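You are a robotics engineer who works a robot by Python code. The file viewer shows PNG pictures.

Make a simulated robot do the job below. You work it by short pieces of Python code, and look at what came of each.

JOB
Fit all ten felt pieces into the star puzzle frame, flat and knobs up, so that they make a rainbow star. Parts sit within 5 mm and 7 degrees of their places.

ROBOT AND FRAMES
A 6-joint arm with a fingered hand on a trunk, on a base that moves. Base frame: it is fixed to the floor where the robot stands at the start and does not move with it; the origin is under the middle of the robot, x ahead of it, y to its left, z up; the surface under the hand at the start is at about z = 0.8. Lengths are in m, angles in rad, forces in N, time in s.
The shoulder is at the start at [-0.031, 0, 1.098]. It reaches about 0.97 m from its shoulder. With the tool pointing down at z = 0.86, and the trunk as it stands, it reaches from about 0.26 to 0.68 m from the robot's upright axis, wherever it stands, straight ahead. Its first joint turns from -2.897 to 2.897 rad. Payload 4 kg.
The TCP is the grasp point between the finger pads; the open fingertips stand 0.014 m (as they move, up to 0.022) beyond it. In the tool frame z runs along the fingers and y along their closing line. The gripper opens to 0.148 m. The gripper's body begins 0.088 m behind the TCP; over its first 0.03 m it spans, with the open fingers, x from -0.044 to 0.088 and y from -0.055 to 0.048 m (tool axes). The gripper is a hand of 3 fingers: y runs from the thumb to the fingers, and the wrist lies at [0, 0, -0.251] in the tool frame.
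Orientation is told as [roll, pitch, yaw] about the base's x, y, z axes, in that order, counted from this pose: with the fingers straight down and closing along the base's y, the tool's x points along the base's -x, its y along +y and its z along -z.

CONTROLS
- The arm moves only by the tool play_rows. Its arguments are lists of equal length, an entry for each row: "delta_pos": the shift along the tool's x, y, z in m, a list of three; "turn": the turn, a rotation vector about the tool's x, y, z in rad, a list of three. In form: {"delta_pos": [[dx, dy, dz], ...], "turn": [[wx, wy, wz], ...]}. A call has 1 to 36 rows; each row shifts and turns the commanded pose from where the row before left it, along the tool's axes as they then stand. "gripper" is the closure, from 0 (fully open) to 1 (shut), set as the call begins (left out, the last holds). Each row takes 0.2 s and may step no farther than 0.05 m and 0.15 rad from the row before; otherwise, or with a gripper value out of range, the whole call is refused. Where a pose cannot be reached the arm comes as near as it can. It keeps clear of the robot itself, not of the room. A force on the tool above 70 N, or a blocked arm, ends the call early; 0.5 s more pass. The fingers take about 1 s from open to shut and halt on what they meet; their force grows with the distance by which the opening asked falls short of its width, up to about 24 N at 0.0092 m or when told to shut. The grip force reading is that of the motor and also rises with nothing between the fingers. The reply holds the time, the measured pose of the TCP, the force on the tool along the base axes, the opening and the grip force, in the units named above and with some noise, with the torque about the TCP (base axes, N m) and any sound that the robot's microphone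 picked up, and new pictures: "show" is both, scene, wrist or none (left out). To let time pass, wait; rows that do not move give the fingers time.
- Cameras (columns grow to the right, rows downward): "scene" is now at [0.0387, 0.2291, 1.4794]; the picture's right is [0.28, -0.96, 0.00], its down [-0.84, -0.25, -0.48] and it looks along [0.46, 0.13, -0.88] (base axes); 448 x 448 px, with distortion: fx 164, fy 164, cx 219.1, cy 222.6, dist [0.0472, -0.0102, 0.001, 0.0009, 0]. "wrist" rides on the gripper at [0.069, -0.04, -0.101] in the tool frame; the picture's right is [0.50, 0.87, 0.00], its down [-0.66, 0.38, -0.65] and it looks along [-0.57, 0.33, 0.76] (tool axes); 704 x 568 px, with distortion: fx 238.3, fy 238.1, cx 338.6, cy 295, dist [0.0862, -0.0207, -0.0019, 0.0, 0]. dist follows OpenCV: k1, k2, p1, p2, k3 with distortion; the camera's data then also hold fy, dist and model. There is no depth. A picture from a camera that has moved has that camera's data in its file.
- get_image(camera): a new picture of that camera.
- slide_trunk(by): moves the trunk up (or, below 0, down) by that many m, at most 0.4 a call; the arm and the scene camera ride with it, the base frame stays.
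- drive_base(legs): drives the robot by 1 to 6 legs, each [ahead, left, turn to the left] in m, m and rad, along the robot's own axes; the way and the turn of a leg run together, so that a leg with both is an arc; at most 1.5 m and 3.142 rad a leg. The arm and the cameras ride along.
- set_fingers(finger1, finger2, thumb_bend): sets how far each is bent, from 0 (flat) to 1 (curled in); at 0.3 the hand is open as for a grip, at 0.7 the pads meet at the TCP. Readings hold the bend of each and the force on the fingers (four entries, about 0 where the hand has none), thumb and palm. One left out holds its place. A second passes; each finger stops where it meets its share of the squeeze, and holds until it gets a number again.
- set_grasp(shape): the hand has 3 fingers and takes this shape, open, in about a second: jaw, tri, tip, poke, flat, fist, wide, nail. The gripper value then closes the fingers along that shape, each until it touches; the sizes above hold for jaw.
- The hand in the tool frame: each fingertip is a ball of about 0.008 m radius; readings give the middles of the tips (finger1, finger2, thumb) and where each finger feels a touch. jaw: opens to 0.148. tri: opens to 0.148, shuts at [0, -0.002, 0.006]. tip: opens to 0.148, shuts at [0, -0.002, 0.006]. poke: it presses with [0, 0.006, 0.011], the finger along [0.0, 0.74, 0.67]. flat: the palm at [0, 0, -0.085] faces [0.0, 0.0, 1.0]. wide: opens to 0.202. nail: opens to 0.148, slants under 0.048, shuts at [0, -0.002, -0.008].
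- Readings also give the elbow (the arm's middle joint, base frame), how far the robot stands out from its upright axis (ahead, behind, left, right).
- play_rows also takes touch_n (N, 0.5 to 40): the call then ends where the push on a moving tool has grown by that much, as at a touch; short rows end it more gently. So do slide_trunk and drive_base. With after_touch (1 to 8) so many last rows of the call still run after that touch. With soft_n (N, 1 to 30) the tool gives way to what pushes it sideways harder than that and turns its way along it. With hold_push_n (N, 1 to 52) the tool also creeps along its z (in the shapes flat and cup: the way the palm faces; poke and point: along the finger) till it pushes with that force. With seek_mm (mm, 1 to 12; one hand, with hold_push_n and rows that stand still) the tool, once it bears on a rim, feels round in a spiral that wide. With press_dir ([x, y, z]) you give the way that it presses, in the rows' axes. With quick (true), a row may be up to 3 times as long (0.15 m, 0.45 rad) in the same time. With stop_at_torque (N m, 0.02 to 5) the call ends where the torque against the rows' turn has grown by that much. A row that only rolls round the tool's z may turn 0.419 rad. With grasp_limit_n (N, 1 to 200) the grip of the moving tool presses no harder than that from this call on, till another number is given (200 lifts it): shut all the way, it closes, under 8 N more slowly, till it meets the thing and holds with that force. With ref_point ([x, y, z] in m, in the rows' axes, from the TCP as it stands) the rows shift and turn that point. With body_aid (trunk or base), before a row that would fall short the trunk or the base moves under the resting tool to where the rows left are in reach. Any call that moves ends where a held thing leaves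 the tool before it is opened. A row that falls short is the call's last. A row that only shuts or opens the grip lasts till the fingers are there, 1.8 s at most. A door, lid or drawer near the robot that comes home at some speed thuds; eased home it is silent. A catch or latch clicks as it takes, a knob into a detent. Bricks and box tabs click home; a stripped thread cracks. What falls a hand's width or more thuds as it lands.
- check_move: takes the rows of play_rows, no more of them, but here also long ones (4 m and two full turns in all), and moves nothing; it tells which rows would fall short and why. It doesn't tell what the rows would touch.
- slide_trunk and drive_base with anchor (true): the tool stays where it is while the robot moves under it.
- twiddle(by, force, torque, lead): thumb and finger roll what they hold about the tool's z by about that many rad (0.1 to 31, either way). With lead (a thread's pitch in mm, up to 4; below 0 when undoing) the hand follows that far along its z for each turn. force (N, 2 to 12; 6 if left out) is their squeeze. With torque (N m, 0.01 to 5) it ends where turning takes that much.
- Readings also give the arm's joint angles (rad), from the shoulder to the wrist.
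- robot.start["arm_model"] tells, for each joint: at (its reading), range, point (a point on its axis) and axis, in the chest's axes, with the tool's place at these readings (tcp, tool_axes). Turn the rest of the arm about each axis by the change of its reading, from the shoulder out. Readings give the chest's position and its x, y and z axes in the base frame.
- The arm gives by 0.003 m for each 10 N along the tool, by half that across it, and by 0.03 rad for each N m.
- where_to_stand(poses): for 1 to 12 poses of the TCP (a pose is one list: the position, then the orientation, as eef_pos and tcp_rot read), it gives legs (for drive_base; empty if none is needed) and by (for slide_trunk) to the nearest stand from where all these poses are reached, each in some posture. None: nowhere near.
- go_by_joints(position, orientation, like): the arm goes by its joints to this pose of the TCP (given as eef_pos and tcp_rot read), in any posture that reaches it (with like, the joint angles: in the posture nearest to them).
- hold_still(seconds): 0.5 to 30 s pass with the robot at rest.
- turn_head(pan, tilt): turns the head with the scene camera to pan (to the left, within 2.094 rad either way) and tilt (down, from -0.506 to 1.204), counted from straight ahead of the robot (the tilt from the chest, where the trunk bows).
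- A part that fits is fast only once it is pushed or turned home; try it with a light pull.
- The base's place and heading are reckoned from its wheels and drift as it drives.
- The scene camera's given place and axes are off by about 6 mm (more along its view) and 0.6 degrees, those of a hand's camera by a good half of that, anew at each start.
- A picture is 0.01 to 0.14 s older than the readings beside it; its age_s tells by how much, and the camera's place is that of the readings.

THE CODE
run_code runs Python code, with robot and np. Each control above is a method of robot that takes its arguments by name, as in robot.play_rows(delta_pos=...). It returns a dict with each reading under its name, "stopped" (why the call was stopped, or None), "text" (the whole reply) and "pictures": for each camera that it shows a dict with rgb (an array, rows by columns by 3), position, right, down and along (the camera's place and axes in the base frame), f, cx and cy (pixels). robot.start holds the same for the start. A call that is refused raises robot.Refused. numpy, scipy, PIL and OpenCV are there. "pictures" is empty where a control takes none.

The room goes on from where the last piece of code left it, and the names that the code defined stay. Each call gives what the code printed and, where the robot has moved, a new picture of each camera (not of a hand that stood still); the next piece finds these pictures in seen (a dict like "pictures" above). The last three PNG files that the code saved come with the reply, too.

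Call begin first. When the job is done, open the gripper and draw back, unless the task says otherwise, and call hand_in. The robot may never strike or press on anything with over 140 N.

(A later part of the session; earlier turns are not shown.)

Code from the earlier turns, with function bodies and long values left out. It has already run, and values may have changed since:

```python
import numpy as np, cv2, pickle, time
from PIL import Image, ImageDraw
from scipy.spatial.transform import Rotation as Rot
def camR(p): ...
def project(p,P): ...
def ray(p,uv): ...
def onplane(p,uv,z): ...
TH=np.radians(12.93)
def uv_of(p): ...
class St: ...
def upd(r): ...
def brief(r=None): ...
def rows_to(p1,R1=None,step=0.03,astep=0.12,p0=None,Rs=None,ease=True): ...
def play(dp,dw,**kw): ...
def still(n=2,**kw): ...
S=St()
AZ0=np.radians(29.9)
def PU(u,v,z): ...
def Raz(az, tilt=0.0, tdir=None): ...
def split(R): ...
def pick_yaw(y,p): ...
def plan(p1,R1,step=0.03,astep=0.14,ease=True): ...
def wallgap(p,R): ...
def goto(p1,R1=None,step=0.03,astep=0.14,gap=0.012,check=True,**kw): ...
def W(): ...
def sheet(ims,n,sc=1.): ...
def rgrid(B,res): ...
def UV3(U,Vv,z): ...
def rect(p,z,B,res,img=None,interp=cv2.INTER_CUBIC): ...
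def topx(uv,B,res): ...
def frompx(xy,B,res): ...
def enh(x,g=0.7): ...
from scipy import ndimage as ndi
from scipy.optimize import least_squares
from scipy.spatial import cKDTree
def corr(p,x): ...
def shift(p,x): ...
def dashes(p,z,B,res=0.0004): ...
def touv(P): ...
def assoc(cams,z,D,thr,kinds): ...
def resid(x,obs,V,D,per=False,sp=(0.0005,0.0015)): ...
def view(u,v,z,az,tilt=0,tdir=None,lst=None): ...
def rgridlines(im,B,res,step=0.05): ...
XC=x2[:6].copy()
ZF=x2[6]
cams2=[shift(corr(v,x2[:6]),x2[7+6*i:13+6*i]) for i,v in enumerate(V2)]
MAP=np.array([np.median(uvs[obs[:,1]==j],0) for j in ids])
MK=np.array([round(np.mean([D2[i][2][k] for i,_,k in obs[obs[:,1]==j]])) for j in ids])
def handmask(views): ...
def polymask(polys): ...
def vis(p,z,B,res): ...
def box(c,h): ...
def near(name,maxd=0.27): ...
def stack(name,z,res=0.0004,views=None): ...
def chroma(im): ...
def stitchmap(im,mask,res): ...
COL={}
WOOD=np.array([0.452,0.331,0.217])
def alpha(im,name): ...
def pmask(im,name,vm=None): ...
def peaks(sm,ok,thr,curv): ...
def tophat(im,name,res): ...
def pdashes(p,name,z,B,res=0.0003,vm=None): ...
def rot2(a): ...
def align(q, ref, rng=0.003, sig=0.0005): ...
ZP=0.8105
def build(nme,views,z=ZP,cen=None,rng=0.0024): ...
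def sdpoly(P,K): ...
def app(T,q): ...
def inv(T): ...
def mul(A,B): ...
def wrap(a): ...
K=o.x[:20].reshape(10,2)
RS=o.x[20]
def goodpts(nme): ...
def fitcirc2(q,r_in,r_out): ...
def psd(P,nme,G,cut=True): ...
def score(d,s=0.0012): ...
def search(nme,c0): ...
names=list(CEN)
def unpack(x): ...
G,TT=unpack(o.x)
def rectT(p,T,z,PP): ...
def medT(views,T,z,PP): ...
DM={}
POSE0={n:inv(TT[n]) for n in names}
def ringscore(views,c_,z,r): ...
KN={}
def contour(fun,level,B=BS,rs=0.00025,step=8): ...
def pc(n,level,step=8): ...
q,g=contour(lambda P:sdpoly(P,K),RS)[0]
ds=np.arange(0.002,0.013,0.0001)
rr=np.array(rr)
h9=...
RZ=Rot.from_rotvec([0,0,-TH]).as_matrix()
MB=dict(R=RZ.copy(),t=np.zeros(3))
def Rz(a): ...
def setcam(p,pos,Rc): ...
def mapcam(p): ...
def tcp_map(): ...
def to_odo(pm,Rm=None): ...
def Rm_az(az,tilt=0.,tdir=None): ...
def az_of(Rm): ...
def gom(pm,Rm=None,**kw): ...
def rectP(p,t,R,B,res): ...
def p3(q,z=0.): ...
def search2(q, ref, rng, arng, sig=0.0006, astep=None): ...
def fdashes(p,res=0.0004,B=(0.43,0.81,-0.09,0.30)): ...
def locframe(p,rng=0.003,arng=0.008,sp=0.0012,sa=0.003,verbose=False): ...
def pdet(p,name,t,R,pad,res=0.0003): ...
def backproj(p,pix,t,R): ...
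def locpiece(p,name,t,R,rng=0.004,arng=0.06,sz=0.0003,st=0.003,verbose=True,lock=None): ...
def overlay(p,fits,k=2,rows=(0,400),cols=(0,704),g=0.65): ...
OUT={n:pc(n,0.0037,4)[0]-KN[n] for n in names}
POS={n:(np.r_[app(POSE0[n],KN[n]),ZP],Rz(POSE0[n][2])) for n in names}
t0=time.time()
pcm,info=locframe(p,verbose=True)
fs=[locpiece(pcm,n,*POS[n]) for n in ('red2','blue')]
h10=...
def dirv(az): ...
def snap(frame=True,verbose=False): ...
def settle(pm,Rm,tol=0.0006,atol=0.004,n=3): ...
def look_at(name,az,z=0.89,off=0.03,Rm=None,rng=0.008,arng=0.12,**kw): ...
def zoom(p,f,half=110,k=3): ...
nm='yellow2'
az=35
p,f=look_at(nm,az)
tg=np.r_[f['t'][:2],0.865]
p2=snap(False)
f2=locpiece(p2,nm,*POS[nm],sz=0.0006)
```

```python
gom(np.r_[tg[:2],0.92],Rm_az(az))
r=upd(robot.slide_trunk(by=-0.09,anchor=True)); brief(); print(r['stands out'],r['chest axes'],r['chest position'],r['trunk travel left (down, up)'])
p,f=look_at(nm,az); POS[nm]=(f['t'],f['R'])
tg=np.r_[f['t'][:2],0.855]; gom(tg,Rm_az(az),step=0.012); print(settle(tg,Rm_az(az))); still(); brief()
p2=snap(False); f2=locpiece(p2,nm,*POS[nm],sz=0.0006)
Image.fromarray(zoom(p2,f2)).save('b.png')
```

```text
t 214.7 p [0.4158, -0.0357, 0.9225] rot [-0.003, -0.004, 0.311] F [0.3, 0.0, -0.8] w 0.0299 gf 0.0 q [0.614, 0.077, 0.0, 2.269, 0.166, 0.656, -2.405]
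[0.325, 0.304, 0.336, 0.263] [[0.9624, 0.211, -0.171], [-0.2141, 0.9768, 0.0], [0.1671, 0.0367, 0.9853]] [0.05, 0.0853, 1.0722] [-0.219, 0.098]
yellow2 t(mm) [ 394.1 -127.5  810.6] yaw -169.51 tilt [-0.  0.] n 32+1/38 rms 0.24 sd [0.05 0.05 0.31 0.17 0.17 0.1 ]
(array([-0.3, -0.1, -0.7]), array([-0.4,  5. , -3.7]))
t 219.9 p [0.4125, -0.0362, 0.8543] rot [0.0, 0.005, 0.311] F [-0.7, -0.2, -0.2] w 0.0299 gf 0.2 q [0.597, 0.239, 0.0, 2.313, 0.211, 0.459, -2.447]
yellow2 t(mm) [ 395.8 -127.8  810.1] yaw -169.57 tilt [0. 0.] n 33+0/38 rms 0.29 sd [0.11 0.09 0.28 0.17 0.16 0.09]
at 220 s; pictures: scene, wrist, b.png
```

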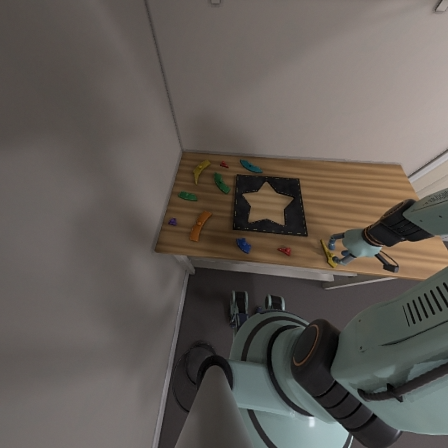

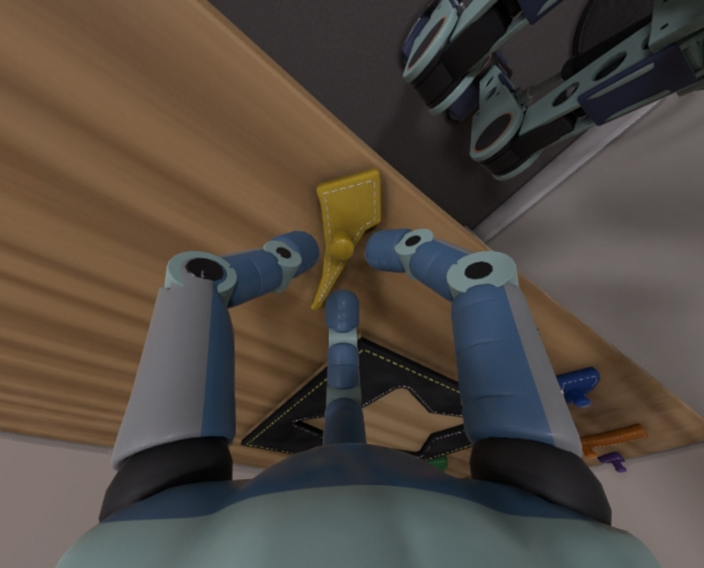

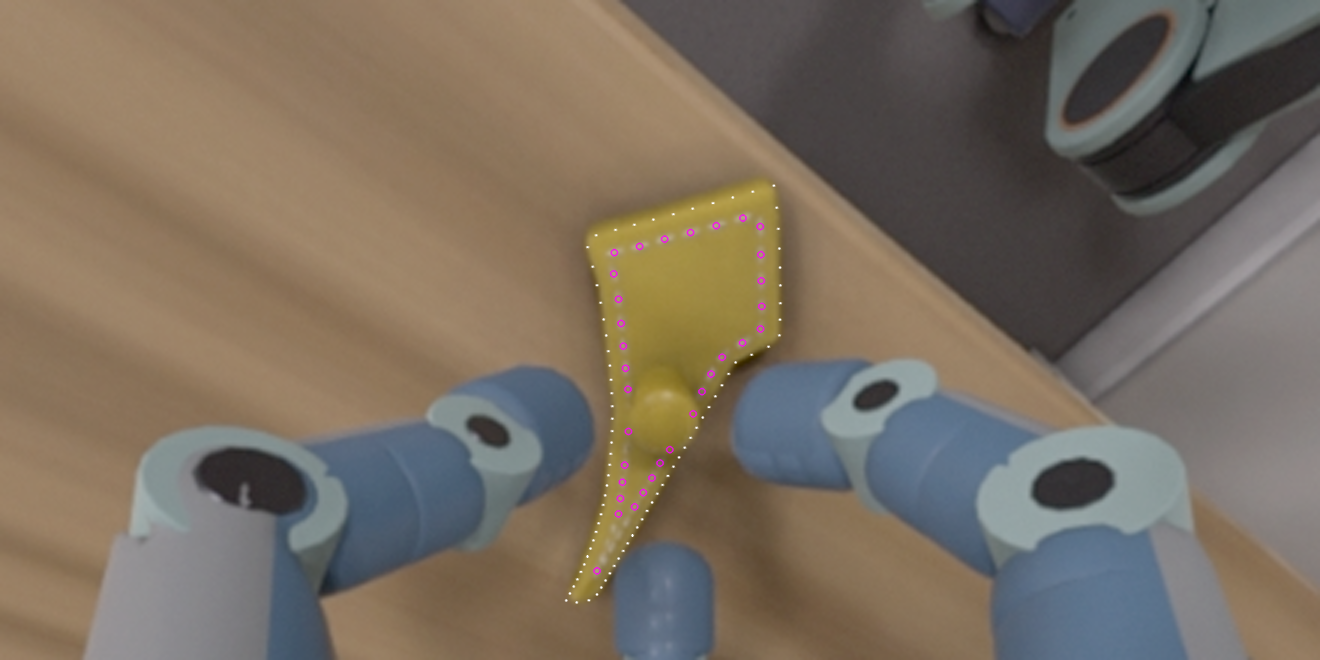

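```python
def rel(p,f):
    # piece pose in the tool frame
    return p['tR'].T@(f['t']-p['tp']),p['tR'].T@f['R']
POS[nm]=(f2['t'],f2['R'])
tg=np.r_[f2['t'][:2],0.8275]; gom(tg,Rm_az(az),step=0.006,touch_n=3); brief()
p3_=snap(False); f3=locpiece(p3_,nm,*POS[nm],sz=0.0006); print('rel',(rel(p3_,f3)[0]*1000).round(1),(p3_['tp']*1000).round(1))
Image.fromarray(zoom(p3_,f3)).save('a.png')
if np.linalg.norm(rel(p3_,f3)[0][:2])<0.002 and not S.r['stopped']:
    r=still(5,gripper=1.0,grasp_limit_n=6); print(r['text'])
    p4=snap(False); f4=locpiece(p4,nm,f3['t'],f3['R'],sz=0.001,st=0.02,arng=0.15); print('rel',(rel(p4,f4)[0]*1000).round(1))
    Image.fromarray(zoom(p4,f4)).save('b.png')
```

```text
t 221.7 p [0.4154, -0.0358, 0.8283] rot [0.001, -0.006, 0.32] F [0.5, 0.3, 0.0] w 0.0299 gf 0.1 q [0.588, 0.312, 0.0, 2.316, 0.265, 0.379, -2.505]
yellow2 t(mm) [ 395.5 -129.1  810.4] yaw -169.62 tilt [-0.1  0.1] n 22+0/38 rms 0.19 sd [0.11 0.09 0.25 0.17 0.19 0.1 ]
rel [ 1.6 -1.1 17.8] [ 396.9 -127.8  828.3]
time: 223.5
eef_pos: [0.4153, -0.0358, 0.8286]
tcp_rot: [0.001, -0.006, 0.32]
force: [-0.5, 0.0, 0.0]
mean force: [-0.14, 0.1, 0.16]
ft_torque: [-0.01, -0.05, 0.0]
grip_width: 0.011
grasp_force: 4.5
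shape: tri
bend: [0.68, 0.67, 0.67]
finger forces: [3.9, 3.2, 0.0, 0.1, 3.4, 0.0]
fingertips: [[0.0115, 0.0062, 0.0062], [-0.0118, 0.0057, 0.0051], [-0.0004, -0.0133, 0.0052]]
touch: [[0.0056, 0.003, 0.0061], [-0.0051, 0.0036, 0.0044], [-0.0014, -0.0066, 0.0045]]
joint angles: [0.588, 0.312, 0.0, 2.318, 0.265, 0.379, -2.505]
elbow: [0.2726, 0.0474, 1.3852]
joints allow a turn about the tool's z of: [5.411, -0.524]
trunk travel left (down, up): [-0.219, 0.098]
robot x, y, heading: [0.1149, 0.0998, 0.213]
stands out: [0.324, 0.304, 0.336, 0.264]
chest position: [0.0503, 0.0853, 1.0723]
chest axes: [[0.9624, 0.211, -0.1712], [-0.2141, 0.9768, 0.0], [0.1672, 0.0367, 0.9852]]
head pan, tilt: [0.099, 1.1]
yellow2 t(mm) [ 397.8 -129.8  811.2] yaw -166.92 tilt [-0.8 -0. ] n 14+0/38 rms 0.24 sd [0.15 0.13 0.35 0.66 0.37 0.15]
rel [-0.7 -2.1 17.4]
at 224 s; pictures: scene, wrist, a.png, b.png
```

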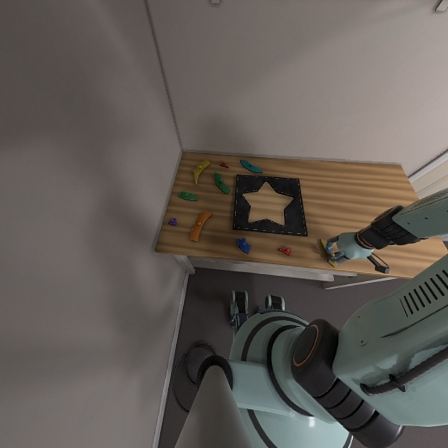

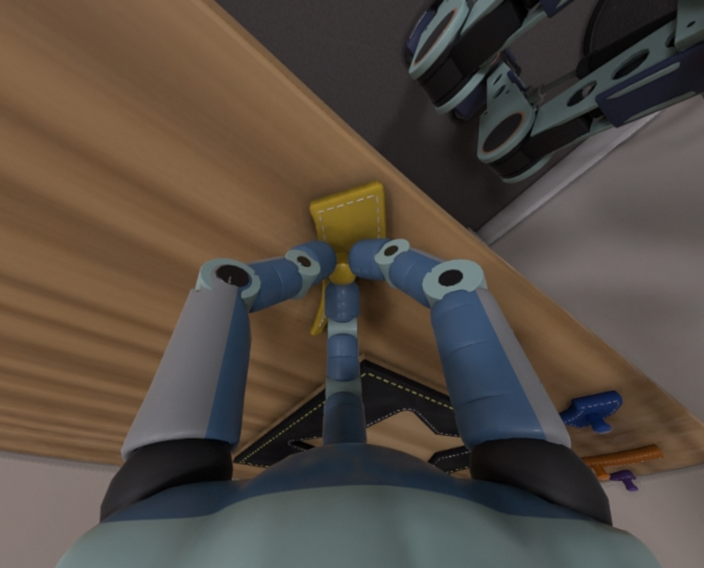

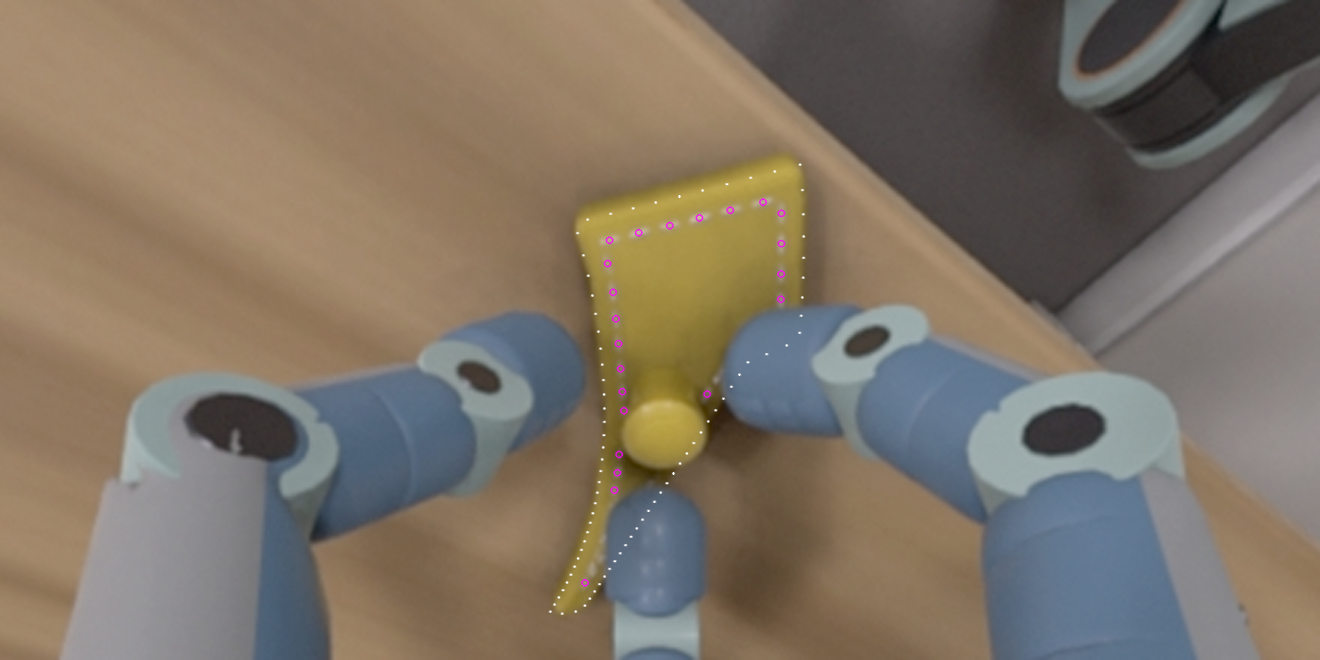

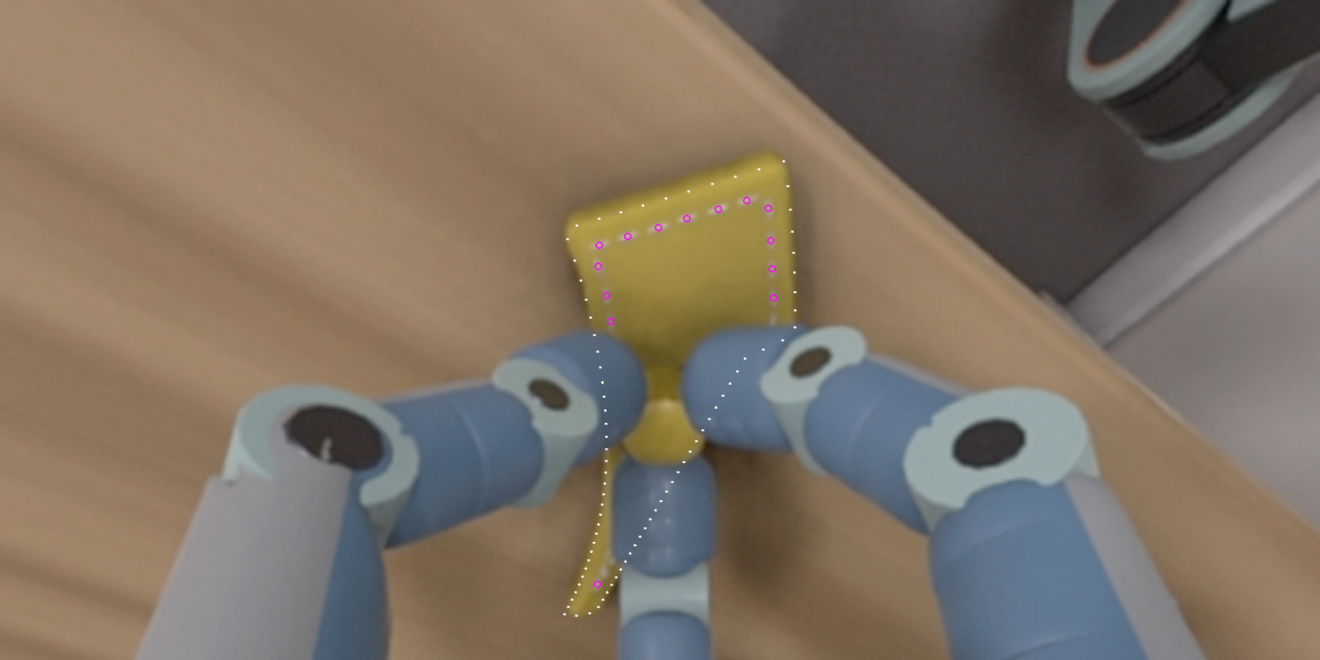

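```python
H=dict(name=nm); H['t'],H['R']=rel(p4,f4)
def inhand(p,verbose=True,sz=0.001,st=0.03,rng=0.002,arng=0.06):
    t=p['tp']+p['tR']@H['t']; R=p['tR']@H['R']
    f=locpiece(p,H['name'],t,R,rng=rng,arng=arng,sz=sz,st=st,verbose=verbose)
    if f is not None:
        ht,hR=rel(p,f); f['ht'],f['hR']=ht,hR
        if verbose: print('   in hand',(ht*1000).round(1),'change deg',np.degrees(Rot.from_matrix(p['tR']@hR@H['R'].T@p['tR'].T).as_rotvec()).round(2))
    return f
tp,tR=tcp_map(); gom(tp+[0,0,0.015],tR,step=0.005); still(); brief()
p5=snap(False); f5=inhand(p5)
tp,tR=tcp_map(); gom(tp+[0,0,0.04],tR,step=0.01); still(); brief(); print(S.r['finger forces'])
p6=snap(False); f6=inhand(p6)
Image.fromarray(zoom(p6,f6)).save('a.png')
```

```text
t 225.6 p [0.4146, -0.0349, 0.8431] rot [0.001, -0.006, 0.32] F [-0.2, -0.1, 0.9] w 0.011 gf 4.3 q [0.593, 0.269, 0.0, 2.314, 0.241, 0.422, -2.482]
yellow2 t(mm) [ 396.8 -128.3  827.5] yaw -166.89 tilt [-0.7  1.6] n 14+0/38 rms 0.18 sd [0.15 0.19 0.54 0.96 0.98 0.35]
   in hand [-0.2 -1.6 15.6] change deg [-1.65  0.11  0.01]
t 228.0 p [0.4157, -0.0361, 0.8828] rot [0.001, -0.006, 0.32] F [-0.1, -0.1, -0.5] w 0.0101 gf 3.6 q [0.606, 0.169, 0.0, 2.3, 0.195, 0.538, -2.443]
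[4.0, 3.2, 0.1, 0.1, 4.0, 0.0]
yellow2 t(mm) [ 397.2 -128.1  865.8] yaw -165.80 tilt [-0.9  0.7] n 16+0/38 rms 0.19 sd [0.14 0.12 0.34 0.66 0.35 0.12]
   in hand [ 0.  0. 17.] change deg [-0.69 -0.1   1.1 ]
at 228 s; pictures: scene, wrist, a.png
```

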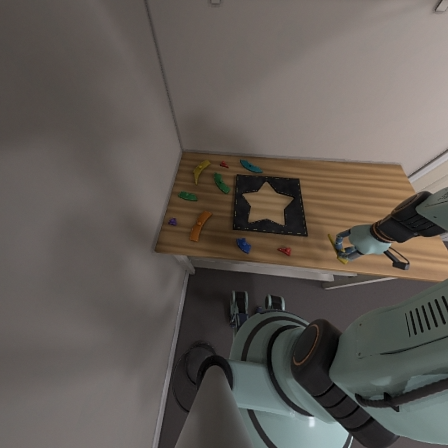

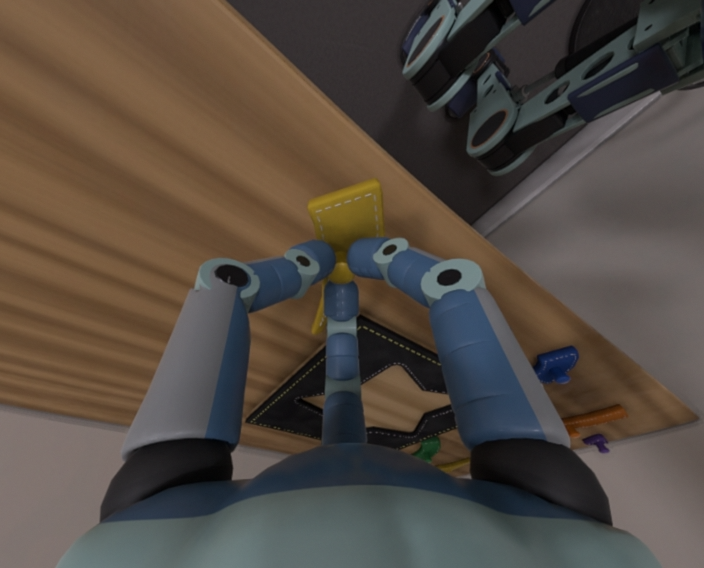

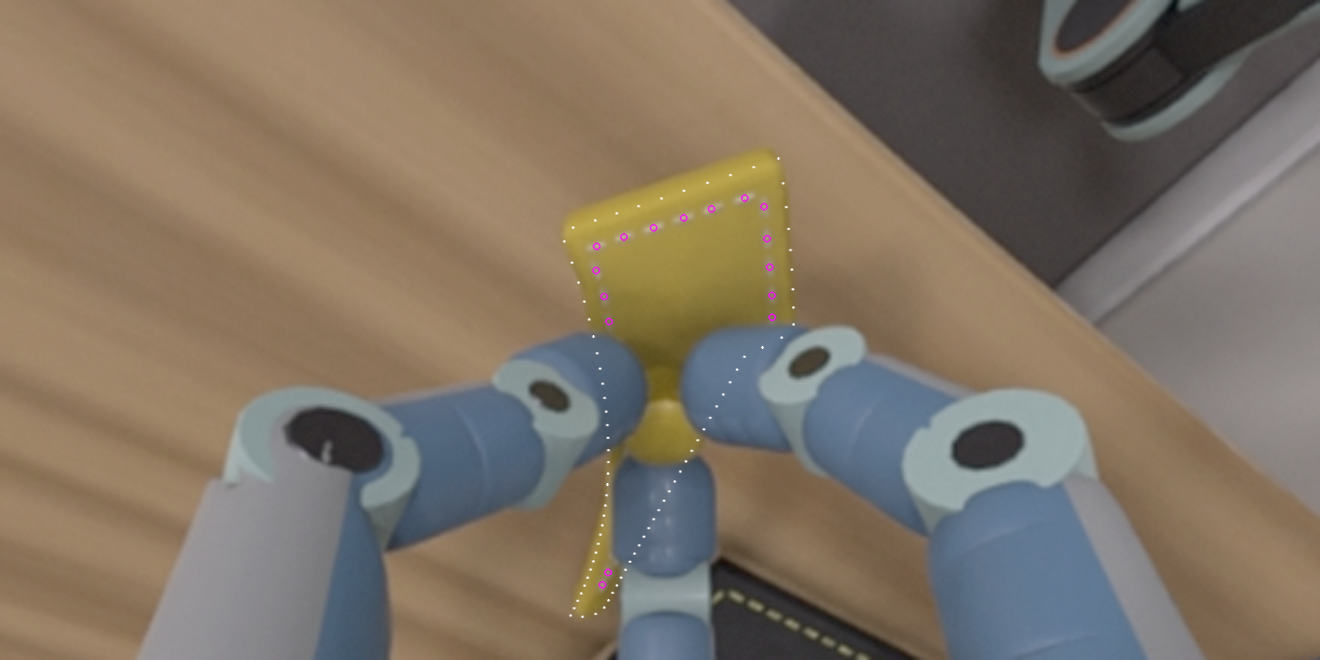

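```python
h11=r'''
def fcentre():
    T=np.array(S.r['fingertips']); A=2*(T[1:,:2]-T[0,:2]); b=(T[1:,:2]**2).sum(1)-(T[0,:2]**2).sum()
    return np.r_[np.linalg.solve(A,b),T[:,2].mean()]
def inhand(p,verbose=True,sz=0.001,st=0.02,rng=0.002,arng=0.06,keep=True):
    t=p['tp']+p['tR']@H['t']; R=p['tR']@H['R']
    f=locpiece(p,H['name'],t,R,rng=rng,arng=arng,sz=sz,st=st,verbose=verbose,lock=(p['tp']+p['tR']@fcentre(),0.0007))
    if f is not None:
        ht,hR=rel(p,f); f['ht'],f['hR']=ht,hR
        if verbose: print('   in hand',(ht*1000).round(1),'change deg',np.degrees(Rot.from_matrix(p['tR']@hR@H['R'].T@p['tR'].T).as_rotvec()).round(2),'fc',(fcentre()*1000).round(1))
        if keep: H['t'],H['R']=ht,hR
    return f
def tool_for(tt,TR):
    R=TR@H['R'].T; return tt-R@H['t'],R
def relmove(p,tp1,tR1,step=0.005,**kw):
    # move the tool by the difference between its seen pose and the wanted one
    d=p['tR'].T@(tp1-p['tp']); w=p['tR'].T@tR1
    dp,dw=rows_to(S.p+S.R@d,S.R@w,step,0.05,ease=False); return play(dp,dw,**kw)
def errs(f,tgt):
    O=p3(OUT[f['name']],-0.01); e=(O@f['R'].T+f['t'])[:,:2]-(O[:,:2]@rot2(tgt[2]).T+tgt[:2]); zz=(O@f['R'].T+f['t'])[:,2]
    return dict(d=((f['t'][:2]-tgt[:2])*1000).round(2),yaw=round(np.degrees(wrap(f['yaw']-tgt[2])),2),worst=round(np.linalg.norm(e,axis=1).max()*1000,2),bottom=(np.array([zz.min(),zz.max()])*1000).round(1),tilt=np.degrees(f['R'][:2,2]).round(1))
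def servo(tgt,z,n=4,tol=0.5,level=True,ztol=0.001):
    for i in range(n+1):
        p=snap(True)
        if p['info'] is None: print('no frame fix'); return p,None
        f=inhand(p,verbose=False)
        if f is None: print('no piece fix'); return p,None
        e=errs(f,tgt); print(i,e,'n',f['n'],p['info']['n'],'hand',(f['ht']*1000).round(1))
        if i==n or (e['worst']<tol and abs(f['t'][2]-z)<ztol): break
        Rd=Rz(tgt[2])@f['R'].T if (level and np.hypot(*f['R'][:2,2])>0.015) else Rz(wrap(tgt[2]-f['yaw']))
        mid=f['t']-f['R'][:,2]*0.008
        relmove(p,np.r_[tgt[:2],z-0.008]+Rd@(p['tp']-mid),Rd@p['tR']); still()
    return p,f
'''
open('h11.py','w').write(h11); exec(h11)
H['t'],H['R']=f6['ht'],f6['hR']
TG={n:np.r_[KN[n],0.] for n in names}
tp1,tR1=tool_for(np.r_[TG[nm][:2],0.865],np.eye(3)); tR1=Rm_az(az_of(tR1)); print(tp1,az_of(tR1))
gom(tp1,tR1,step=0.02,astep=0.12); still(); brief()
p,f=servo(TG[nm],0.8465,n=5,tol=0.3)
Image.fromarray(overlay(p,[f])).save('a.png')
```

```text
[0.5814675  0.0463791  0.88194841] -158.88843965129354
t 235.2 p [0.5554, 0.1756, 0.8819] rot [-0.001, 0.0, -3.07] F [-0.4, -0.4, -0.8] w 0.0106 gf 4.4 q [0.044, 0.377, 0.0, 1.874, 0.012, 0.717, 1.663]
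0 {'d': array([-0.68,  0.71]), 'yaw': np.float64(1.34), 'worst': np.float64(1.86), 'bottom': array([855.3, 855.8]), 'tilt': array([-0.3,  0. ])} n 15 106 hand [-0.9  0.8 15.7]
1 {'d': array([-0.1 ,  1.03]), 'yaw': np.float64(-0.77), 'worst': np.float64(2.29), 'bottom': array([834.1, 837.3]), 'tilt': array([-1.4, -1.7])} n 15 100 hand [-0.   1.7 14.5]
2 {'d': array([ 0.81, -0.87]), 'yaw': np.float64(-0.75), 'worst': np.float64(1.93), 'bottom': array([835.5, 837.7]), 'tilt': array([0.6, 2. ])} n 14 99 hand [ 0.   0.5 15. ]
3 {'d': array([-0.16,  0.06]), 'yaw': np.float64(0.13), 'worst': np.float64(0.32), 'bottom': array([836.1, 836.8]), 'tilt': array([ 0.3, -0.3])} n 14 100 hand [ 1.   1.4 14.4]
4 {'d': array([-0.33,  0.66]), 'yaw': np.float64(0.31), 'worst': np.float64(1.59), 'bottom': array([834.5, 837.4]), 'tilt': array([-0.2, -3.8])} n 15 102 hand [ 0.8  1.  15.2]
5 {'d': array([ 0.4 , -1.18]), 'yaw': np.float64(0.13), 'worst': np.float64(1.47), 'bottom': array([837.2, 839. ]), 'tilt': array([0.9, 0.7])} n 15 95 hand [ 1.7  1.  16.5]
at 241 s; pictures: scene, wrist, a.png
```

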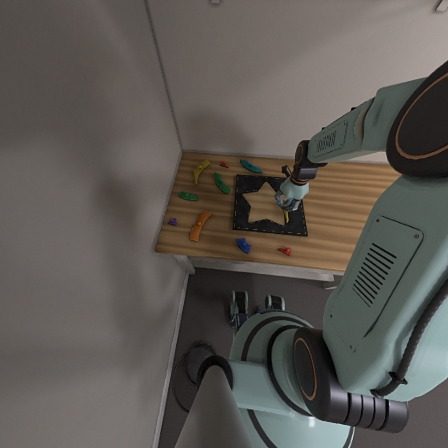

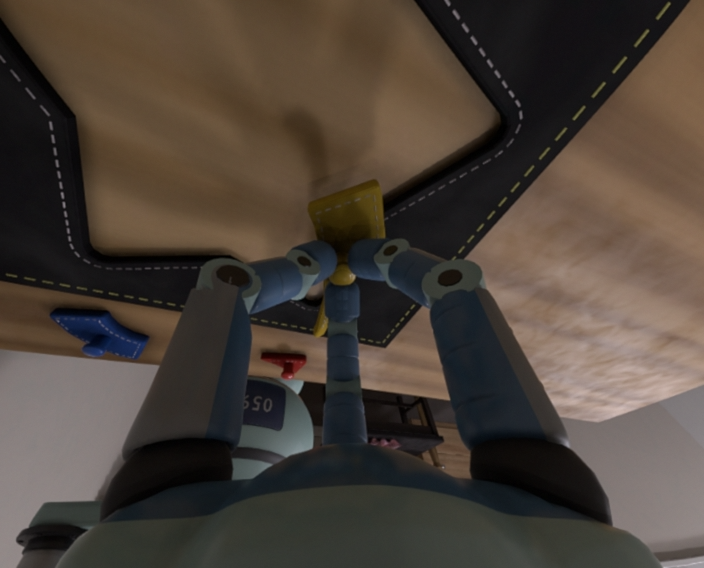

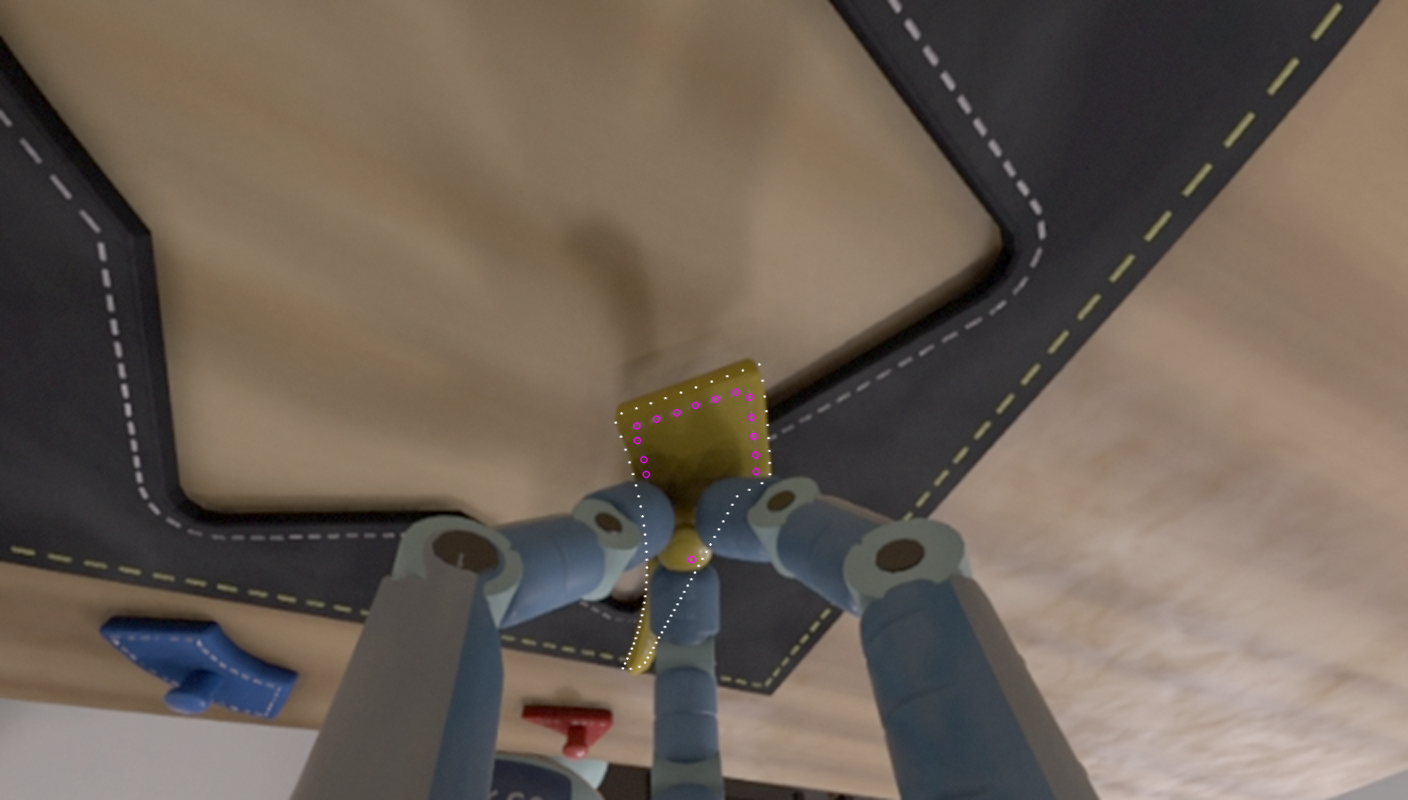

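```python
W1=W
def W(k=4):
    ps=[W1() for i in range(k)]; p=ps[-1]; p['rgb']=np.clip(np.mean([q['rgb'] for q in ps],0)+0.5,0,255).astype(np.uint8); return p
seq=[]
for i in range(5):
    p=W(); seq.append(p); print(S.r['time'],np.round(np.array(S.r['fingertips'])*1000,1).tolist(),S.r['finger forces'],(fcentre()*1000).round(1),S.r['tcp_rot'])
    upd(robot.hold_still(seconds=1.0))
def cr(p,k=4,box_=(290,170,400,345),g=0.5): return np.array(Image.fromarray(enh(p['rgb'],g)).crop(box_).resize(((box_[2]-box_[0])*k,(box_[3]-box_[1])*k),Image.BICUBIC))
sheet([cr(p4,3),cr(p6,3),cr(seq[0],3),cr(seq[-1],3)],4).save('a.png')
for p in seq:
    g0=seq[0]['rgb'][175:235,300:390].astype(np.float32)[...,1]; g1=p['rgb'][175:235,300:390].astype(np.float32)[...,1]
    M=np.eye(2,3,dtype=np.float32); cc,M=cv2.findTransformECC(g0,g1,M,cv2.MOTION_EUCLIDEAN); print(round(cc,3),np.degrees(M[1,0]).round(2),(M@[45,30,1]-[45,30]).round(2))
```

```text
241.1 [[11.6, 6.5, 6.1], [-12.2, 6.4, 5.0], [-0.2, -13.2, 5.1]] [4.2, 3.4, 0.1, 0.1, 4.0, 0.0] [-0.3  0.2  5.4] [0.062, -0.007, -3.077]
242.1 [[11.6, 6.5, 6.1], [-12.2, 6.4, 5.0], [-0.2, -13.2, 5.1]] [4.2, 3.3, 0.1, 0.0, 3.9, 0.0] [-0.3  0.2  5.4] [0.062, -0.007, -3.077]
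243.1 [[11.6, 6.5, 6.1], [-12.2, 6.4, 5.0], [-0.2, -13.2, 5.1]] [4.2, 3.4, 0.1, 0.1, 3.8, 0.1] [-0.3  0.2  5.4] [0.062, -0.007, -3.077]
244.1 [[10.4, 6.3, 6.0], [-12.5, 6.3, 6.2], [-0.4, -13.1, 6.0]] [4.0, 3.1, 0.0, 0.0, 4.2, 0.1] [-1.1 -0.   6.1] [0.062, -0.007, -3.077]
245.1 [[10.4, 6.3, 6.0], [-12.5, 6.3, 6.2], [0.7, -13.3, 5.4]] [4.2, 3.0, 0.0, 0.0, 3.7, 0.1] [-1.1 -0.2  5.9] [0.062, -0.007, -3.077]
1.0 -0.0 [0. 0.]
0.999 -0.06 [0.08 0.05]
0.999 -0.07 [0.08 0.07]
0.986 0.28 [1.1 0.3]
0.995 0.13 [ 0.49 -0.02]
at 246 s; pictures: scene, wrist, a.png
```

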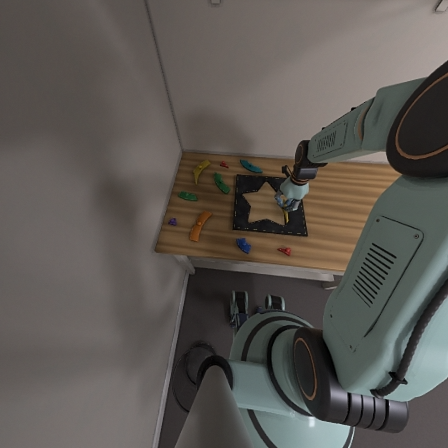

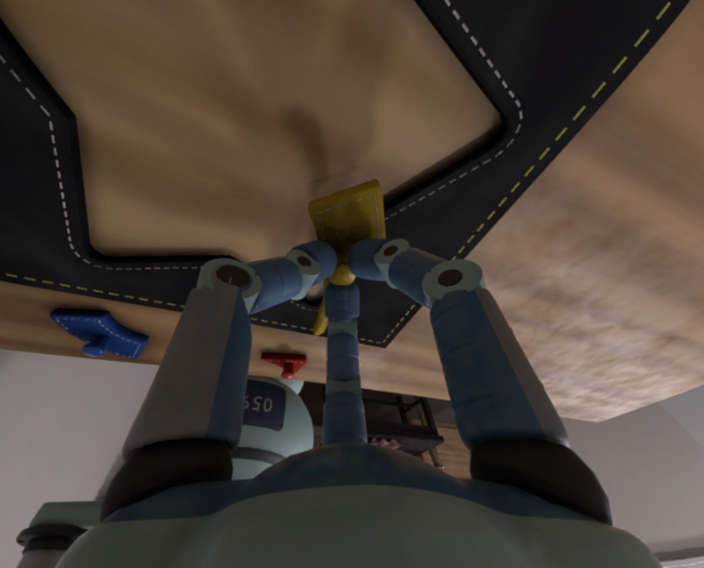

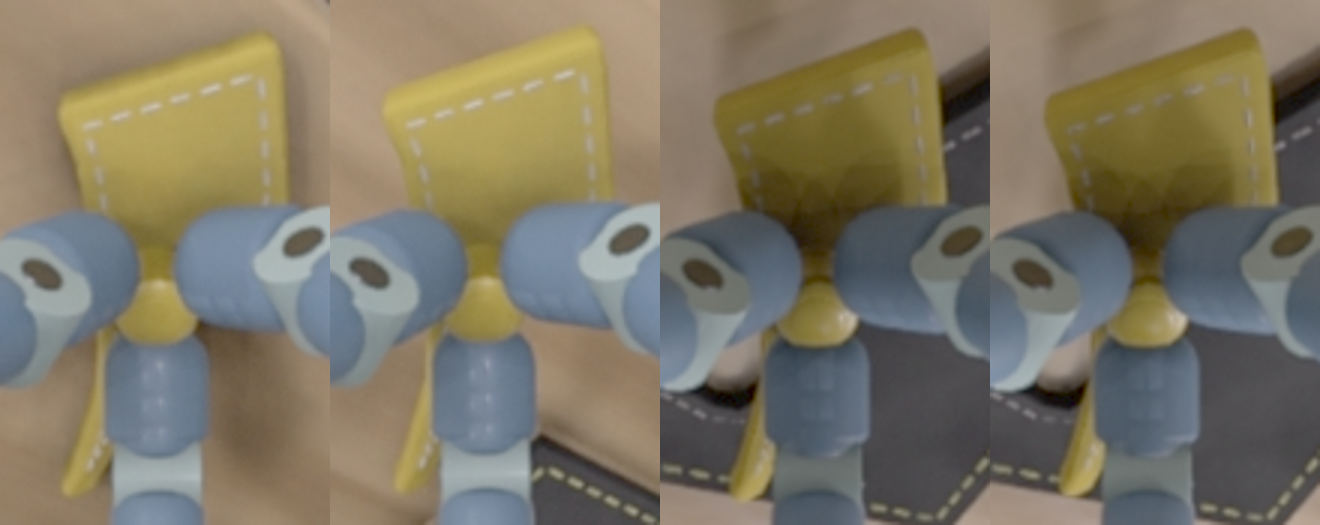

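```python
h12=r'''
MG=polymask([[(105,445),(196,280),(200,262),(228,254),(250,259),(283,251),(295,241),(318,236),(334,241),(342,246),(349,239),(365,234),(398,234),(415,245),(437,257),(470,256),(488,275),(575,435),(703,540),(703,567),(0,567),(0,540)],])
MG&=~polymask([[(257,313),(300,298),(322,286),(323,345),(322,443),(240,470)],[(362,286),(392,291),(428,308),(465,462),(368,440),(363,345)]])
PROF=np.array([(0.0029,0),(0.0035,0.0007),(0.00385,0.002),(0.00385,0.0095)])
def lin(x): return (x/255.)**2.2
def knobmask(p,t,R,pad=0.0012):
    m=np.zeros((568,704),np.uint8); a=np.linspace(0,6.283,24); c=np.c_[np.cos(a),np.sin(a)]
    P=np.vstack([p3(c*(0.0062+pad)),p3(c*(0.0075+pad),0.013),p3(c*(0.007+pad),0.016)])@R.T+t
    uv=project(p,P)
    if np.isfinite(uv).all(): cv2.fillConvexPoly(m,cv2.convexHull(np.round(uv).astype(np.int32)),1)
    return m>0
def silpts(p,name,t,R,idx=None):
    q,g=STL[name]
    if idx is not None: q=q[idx];g=g[idx]
    c=R.T@(p['position']-t); sl=((q-c[:2])*g).sum(1)/c[2]
    k=(PROF[None,:,0]-sl[:,None]*PROF[None,:,1]).argmax(1)
    P=np.c_[q+g*PROF[k,0:1],-PROF[k,1]]; tg=np.c_[-g[:,1],g[:,0],np.zeros(len(g))]
    return P,tg,p3(g),sl
def edges(p,name,t,R,occ,rng=2.5,minsl=-9):
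    P,tg,g,sl=silpts(p,name,t,R); W_=lambda X:project(p,X@R.T+t)
    u=W_(P); tt=W_(P+tg*0.0005)-u; nn=np.c_[-tt[:,1],tt[:,0]]; nn/=np.linalg.norm(nn,axis=1,keepdims=True); nn*=np.sign(((W_(P+g*0.0005)-u)*nn).sum(1))[:,None]
    s=np.arange(-rng-2.5,rng+2.51,0.25); X=np.nan_to_num(u[:,None]+nn[:,None]*s[None,:,None],nan=-50)
    im=p['rgb'].astype(np.float32); C=np.stack([ndi.map_coordinates(im[...,k],[X[...,1],X[...,0]],order=1,cval=0) for k in range(3)],-1)
    bad=ndi.map_coordinates(occ.astype(np.uint8),[X[...,1],X[...,0]],order=0,cval=1)>0
    A=np.linalg.norm(chroma(C)-COL[name],axis=-1); dw=np.linalg.norm(COL[name]-WOOD)
    idx=[];pts=[]
    for i in range(len(P)):
        if sl[i]<minsl: continue
        ch=chroma(C[i]); a,off=alpha(C[i],name); gr=np.zeros(len(s)); gr[10:-10]=a[4:-16]-a[16:-4]
        j=gr.argmax()
        if j<=10 or j>=len(s)-11 or gr[j]<0.4 or bad[i,j-9:j+10].any() or a[j-8]<0.6 or off[j-8]>0.09: continue
        Ln=lin(C[i,j-9:j+10]); ci=Ln[1:3].mean(0); co=Ln[-3:-1].mean(0); d=ci-co
        if np.linalg.norm(C[i,j-8]-C[i,j+8])<10: continue
        al=(Ln-co)@d/(d@d); e=s[j-9]-0.125+0.25*np.clip(al,0,1).sum()
        idx.append(i); pts.append(u[i]+nn[i]*e)
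    idx=np.array(idx,int); return idx,np.array(pts).reshape(-1,2),nn[idx],P[idx]
def locpiece(p,name,t,R,rng=0.004,arng=0.06,sz=0.0003,st=0.003,verbose=True,lock=None,occ=None,prior=None,use_edges=False,minsl=-9,se=0.7):
    t=np.array(t,float); L=DM[name]-KN[name]; rad=np.linalg.norm(L,axis=1).max()
    q,pix=pdet(p,name,t,R,rng+min(0.03,arng*rad)+0.003)
    def visible(pix,m): 
        ij=np.clip(np.round(np.nan_to_num(pix)).astype(int),0,[703,567]); return ~m[ij[:,1],ij[:,0]]
    if occ is not None and len(q): k=visible(pix,occ); q=q[k];pix=pix[k]
    T=np.zeros(3)
    if len(q)>=4: sc,T=search2(q,L,rng,arng)
    elif not use_edges:
        if verbose: print(name,'not found')
        return None
    t0=t+R@np.r_[T[:2],0]; R0_=R@Rz(T[2]); x=np.zeros(6)
    pz,pn=(t[2],R[:,2]) if prior is None else prior
    def pose(x): return t0+x[:3],Rot.from_rotvec(x[3:]).as_matrix()@R0_
    ei=[];ep=np.zeros((0,2))
    for it,thr in enumerate((0.0016,0.0013,0.001,0.0008)):
        km=knobmask(p,*pose(x))
        if len(q):
            ql=backproj(p,pix,*pose(x)); d,j=cKDTree(L).query(ql); vk=visible(pix,km); m=(d<thr)&vk
            m2=(~m)&vk&(np.abs(psd(ql+KN[name],name,G))<thr*0.7)&(d>0.003)
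        else: ql=q; d=np.zeros(0); j=np.zeros(0,int); m=m2=np.zeros(0,bool)
        if use_edges: ei,ep,en,eP=edges(p,name,*pose(x),km if occ is None else km|occ,rng=4 if it==0 else 2.5,minsl=minsl)
        if m.sum()+len(ei)/3<3:
            if verbose: print(name,'no match')
            return None
        def f(x):
            tt,RR=pose(x); r=(project(p,p3(L[j[m]])@RR.T+tt)-pix[m]).ravel()/0.3 if m.any() else []
            r2=psd(backproj(p,pix[m2],tt,RR)+KN[name],name,G)/0.00025 if m2.any() else []
            r3=((project(p,eP@RR.T+tt)-ep)*en).sum(1)/se if len(ei) else []
            r=np.r_[r,r2,r3]; r=np.sign(r)*np.sqrt(2*(np.sqrt(1+r*r)-1))
            pr=np.r_[(tt[2]-pz)/sz,(RR[:2,2]-pn[:2])/st,x[5]/0.3]
            if lock is not None: pr=np.r_[pr,(tt+RR[:,2]*0.011-lock[0])[:2]/lock[1]]
            return np.r_[r,pr]
        o=least_squares(f,x,x_scale=1e-3); x=o.x
    tt,RR=pose(x); sd=np.sqrt(np.diag(np.linalg.pinv(o.jac.T@o.jac)))
    out=dict(name=name,t=tt,R=RR,n=int(m.sum()),n2=int(m2.sum()),ne=len(ei),rms=float(np.sqrt(np.mean(d[m]**2))*1000) if m.any() else 0.,sd=sd,pix=pix[m|m2],ql=ql,extra=ql[m2],ep=ep)
    out['yaw']=float(np.arctan2(RR[1,0],RR[0,0]))
    if verbose: print('%s t(mm) %s yaw %.2f tilt %s n %d+%d/%d e %d rms %.2f sd %s'%(name,(tt*1000).round(1),np.degrees(out['yaw']),np.degrees(RR[:2,2]).round(1),out['n'],out['n2'],len(L),len(ei),out['rms'],np.r_[sd[:3]*1000,np.degrees(sd[3:])].round(2)))
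    return out
def overlay(p,fits,k=2,rows=(0,400),cols=(0,704),g=0.6):
    e=cv2.resize(enh(p['rgb'][rows[0]:rows[1],cols[0]:cols[1]],g),None,fx=k,fy=k,interpolation=cv2.INTER_CUBIC)
    def sc(uv): return np.round(((np.nan_to_num(uv,nan=-999)-[cols[0],rows[0]]+.5)*k-.5)*16).astype(np.int32)
    for f in fits:
        if f is None: continue
        for uv in sc(project(p,silpts(p,f['name'],f['t'],f['R'])[0]@f['R'].T+f['t'])): cv2.circle(e,tuple(uv.tolist()),10,(255,255,255),-1,cv2.LINE_AA,4)
        for uv in sc(f['pix']): cv2.circle(e,tuple(uv.tolist()),50,(255,0,255),1,cv2.LINE_AA,4)
        for uv in sc(f.get('ep',np.zeros((0,2)))): cv2.circle(e,tuple(uv.tolist()),12,(255,0,0),-1,cv2.LINE_AA,4)
    return e
def inhand(p,verbose=True,sz=0.0006,st=0.015,rng=0.002,arng=0.06,keep=True):
    t=p['tp']+p['tR']@H['t']; R=p['tR']@H['R']; fc=fcentre() if 'fc' not in p else p['fc']
    prior=((p['tp']+p['tR']@np.r_[fc[:2],fc[2]+H['dz']])[2],p['tR']@H['n0'])
    f=locpiece(p,H['name'],t,R,rng=rng,arng=arng,sz=sz,st=st,verbose=verbose,lock=(p['tp']+p['tR']@fc,0.0007),occ=MG,prior=prior,use_edges=True)
    if f is not None:
        ht,hR=rel(p,f); f['ht'],f['hR']=ht,hR
        if verbose: print('   in hand',(ht*1000).round(1),'normal',np.degrees(hR[:2,2]).round(1),'yaw %.2f'%np.degrees(np.arctan2(hR[1,0],hR[0,0])),'fc',(fc*1000).round(1))
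        if keep: H['t'],H['R']=ht,hR
    return f
'''
open('h12.py','w').write(h12); exec(h12)
STL={}
for n in names:
    O,g=pc(n,0.0037,7); q=O-g*0.0037-KN[n]; k=np.abs(psd(q+KN[n],n,G))<0.0002
    if n in('yellow1','yellow2'): k|=sdpoly(O,K)>G['rho']+0.0036
    STL[n]=(q[k],g[k])
H['t'],H['R']=rel(p3_,f3); H['n0']=H['R'][:,2].copy(); H['t'],H['R']=rel(p4,f4); H['dz']=0.0176-0.0055
tp,tR=tcp_map(); gom(tp+[0,0,0.003],Rm_az(az_of(tR)),step=0.005,astep=0.03); still()
out=[]
for pp_ in (p4,p5,p6):
    f=inhand(pp_); out.append(zoom(pp_,f,100,3)[:,400:800])
p=snap(True); f=inhand(p); out.append(zoom(p,f,100,3)[:,400:800]); print(errs(f,TG[nm]))
f=inhand(p,sz=0.01,st=0.2,keep=False)
sheet(out,4,0.85).save('a.png')
e=enh(p['rgb']); e[MG]=e[MG]//2+np.array([100,0,0],np.uint8); Image.fromarray(e[180:480,180:520]).resize((1020,900),Image.BICUBIC).save('b.png')
```

```text
yellow2 t(mm) [ 398.1 -129.4  810.6] yaw -166.67 tilt [-0.7 -1.3] n 15+0/38 e 51 rms 0.32 sd [0.11 0.1  0.26 0.42 0.26 0.1 ]
   in hand [-1.1 -1.7 18.1] normal [ 0.4 -1.1] yaw -7.92 fc [-1.1  0.3  6. ]
yellow2 t(mm) [ 397.2 -127.7  826.8] yaw -166.49 tilt [-1.4 -0.8] n 14+0/38 e 51 rms 0.29 sd [0.1  0.1  0.28 0.41 0.28 0.1 ]
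   in hand [-0.7 -1.  16.3] normal [ 1.2 -0.6] yaw -8.10 fc [-1.1  0.3  6. ]
yellow2 t(mm) [ 397.4 -128.   865.4] yaw -165.79 tilt [-0.6 -0.3] n 15+0/38 e 51 rms 0.20 sd [0.1  0.09 0.25 0.4  0.26 0.08]
   in hand [-0.2  0.2 17.4] normal [ 0.3 -0.2] yaw -8.81 fc [-1.1  0.3  6. ]
yellow2 t(mm) [581.   46.1 849.6] yaw -0.52 tilt [0.4 0.5] n 14+0/38 e 41 rms 0.29 sd [0.12 0.08 0.27 0.44 0.22 0.1 ]
   in hand [-0.5  0.3 16.3] normal [ 0.2 -0.1] yaw -8.74 fc [-1.1  0.3  6. ]
{'d': array([-0.58, -0.02]), 'yaw': np.float64(-0.52), 'worst': np.float64(0.9), 'bottom': array([839.2, 840.2]), 'tilt': array([0.4, 0.5])}
yellow2 t(mm) [581.2  46.2 850.1] yaw -0.51 tilt [0.2 0.5] n 14+0/38 e 43 rms 0.27 sd [0.13 0.08 0.28 0.5  0.23 0.1 ]
   in hand [-0.3  0.1 15.7] normal [ 0.  -0.1] yaw -8.74 fc [-1.1  0.3  6. ]
at 248 s; pictures: scene, wrist, a.png, b.png
```

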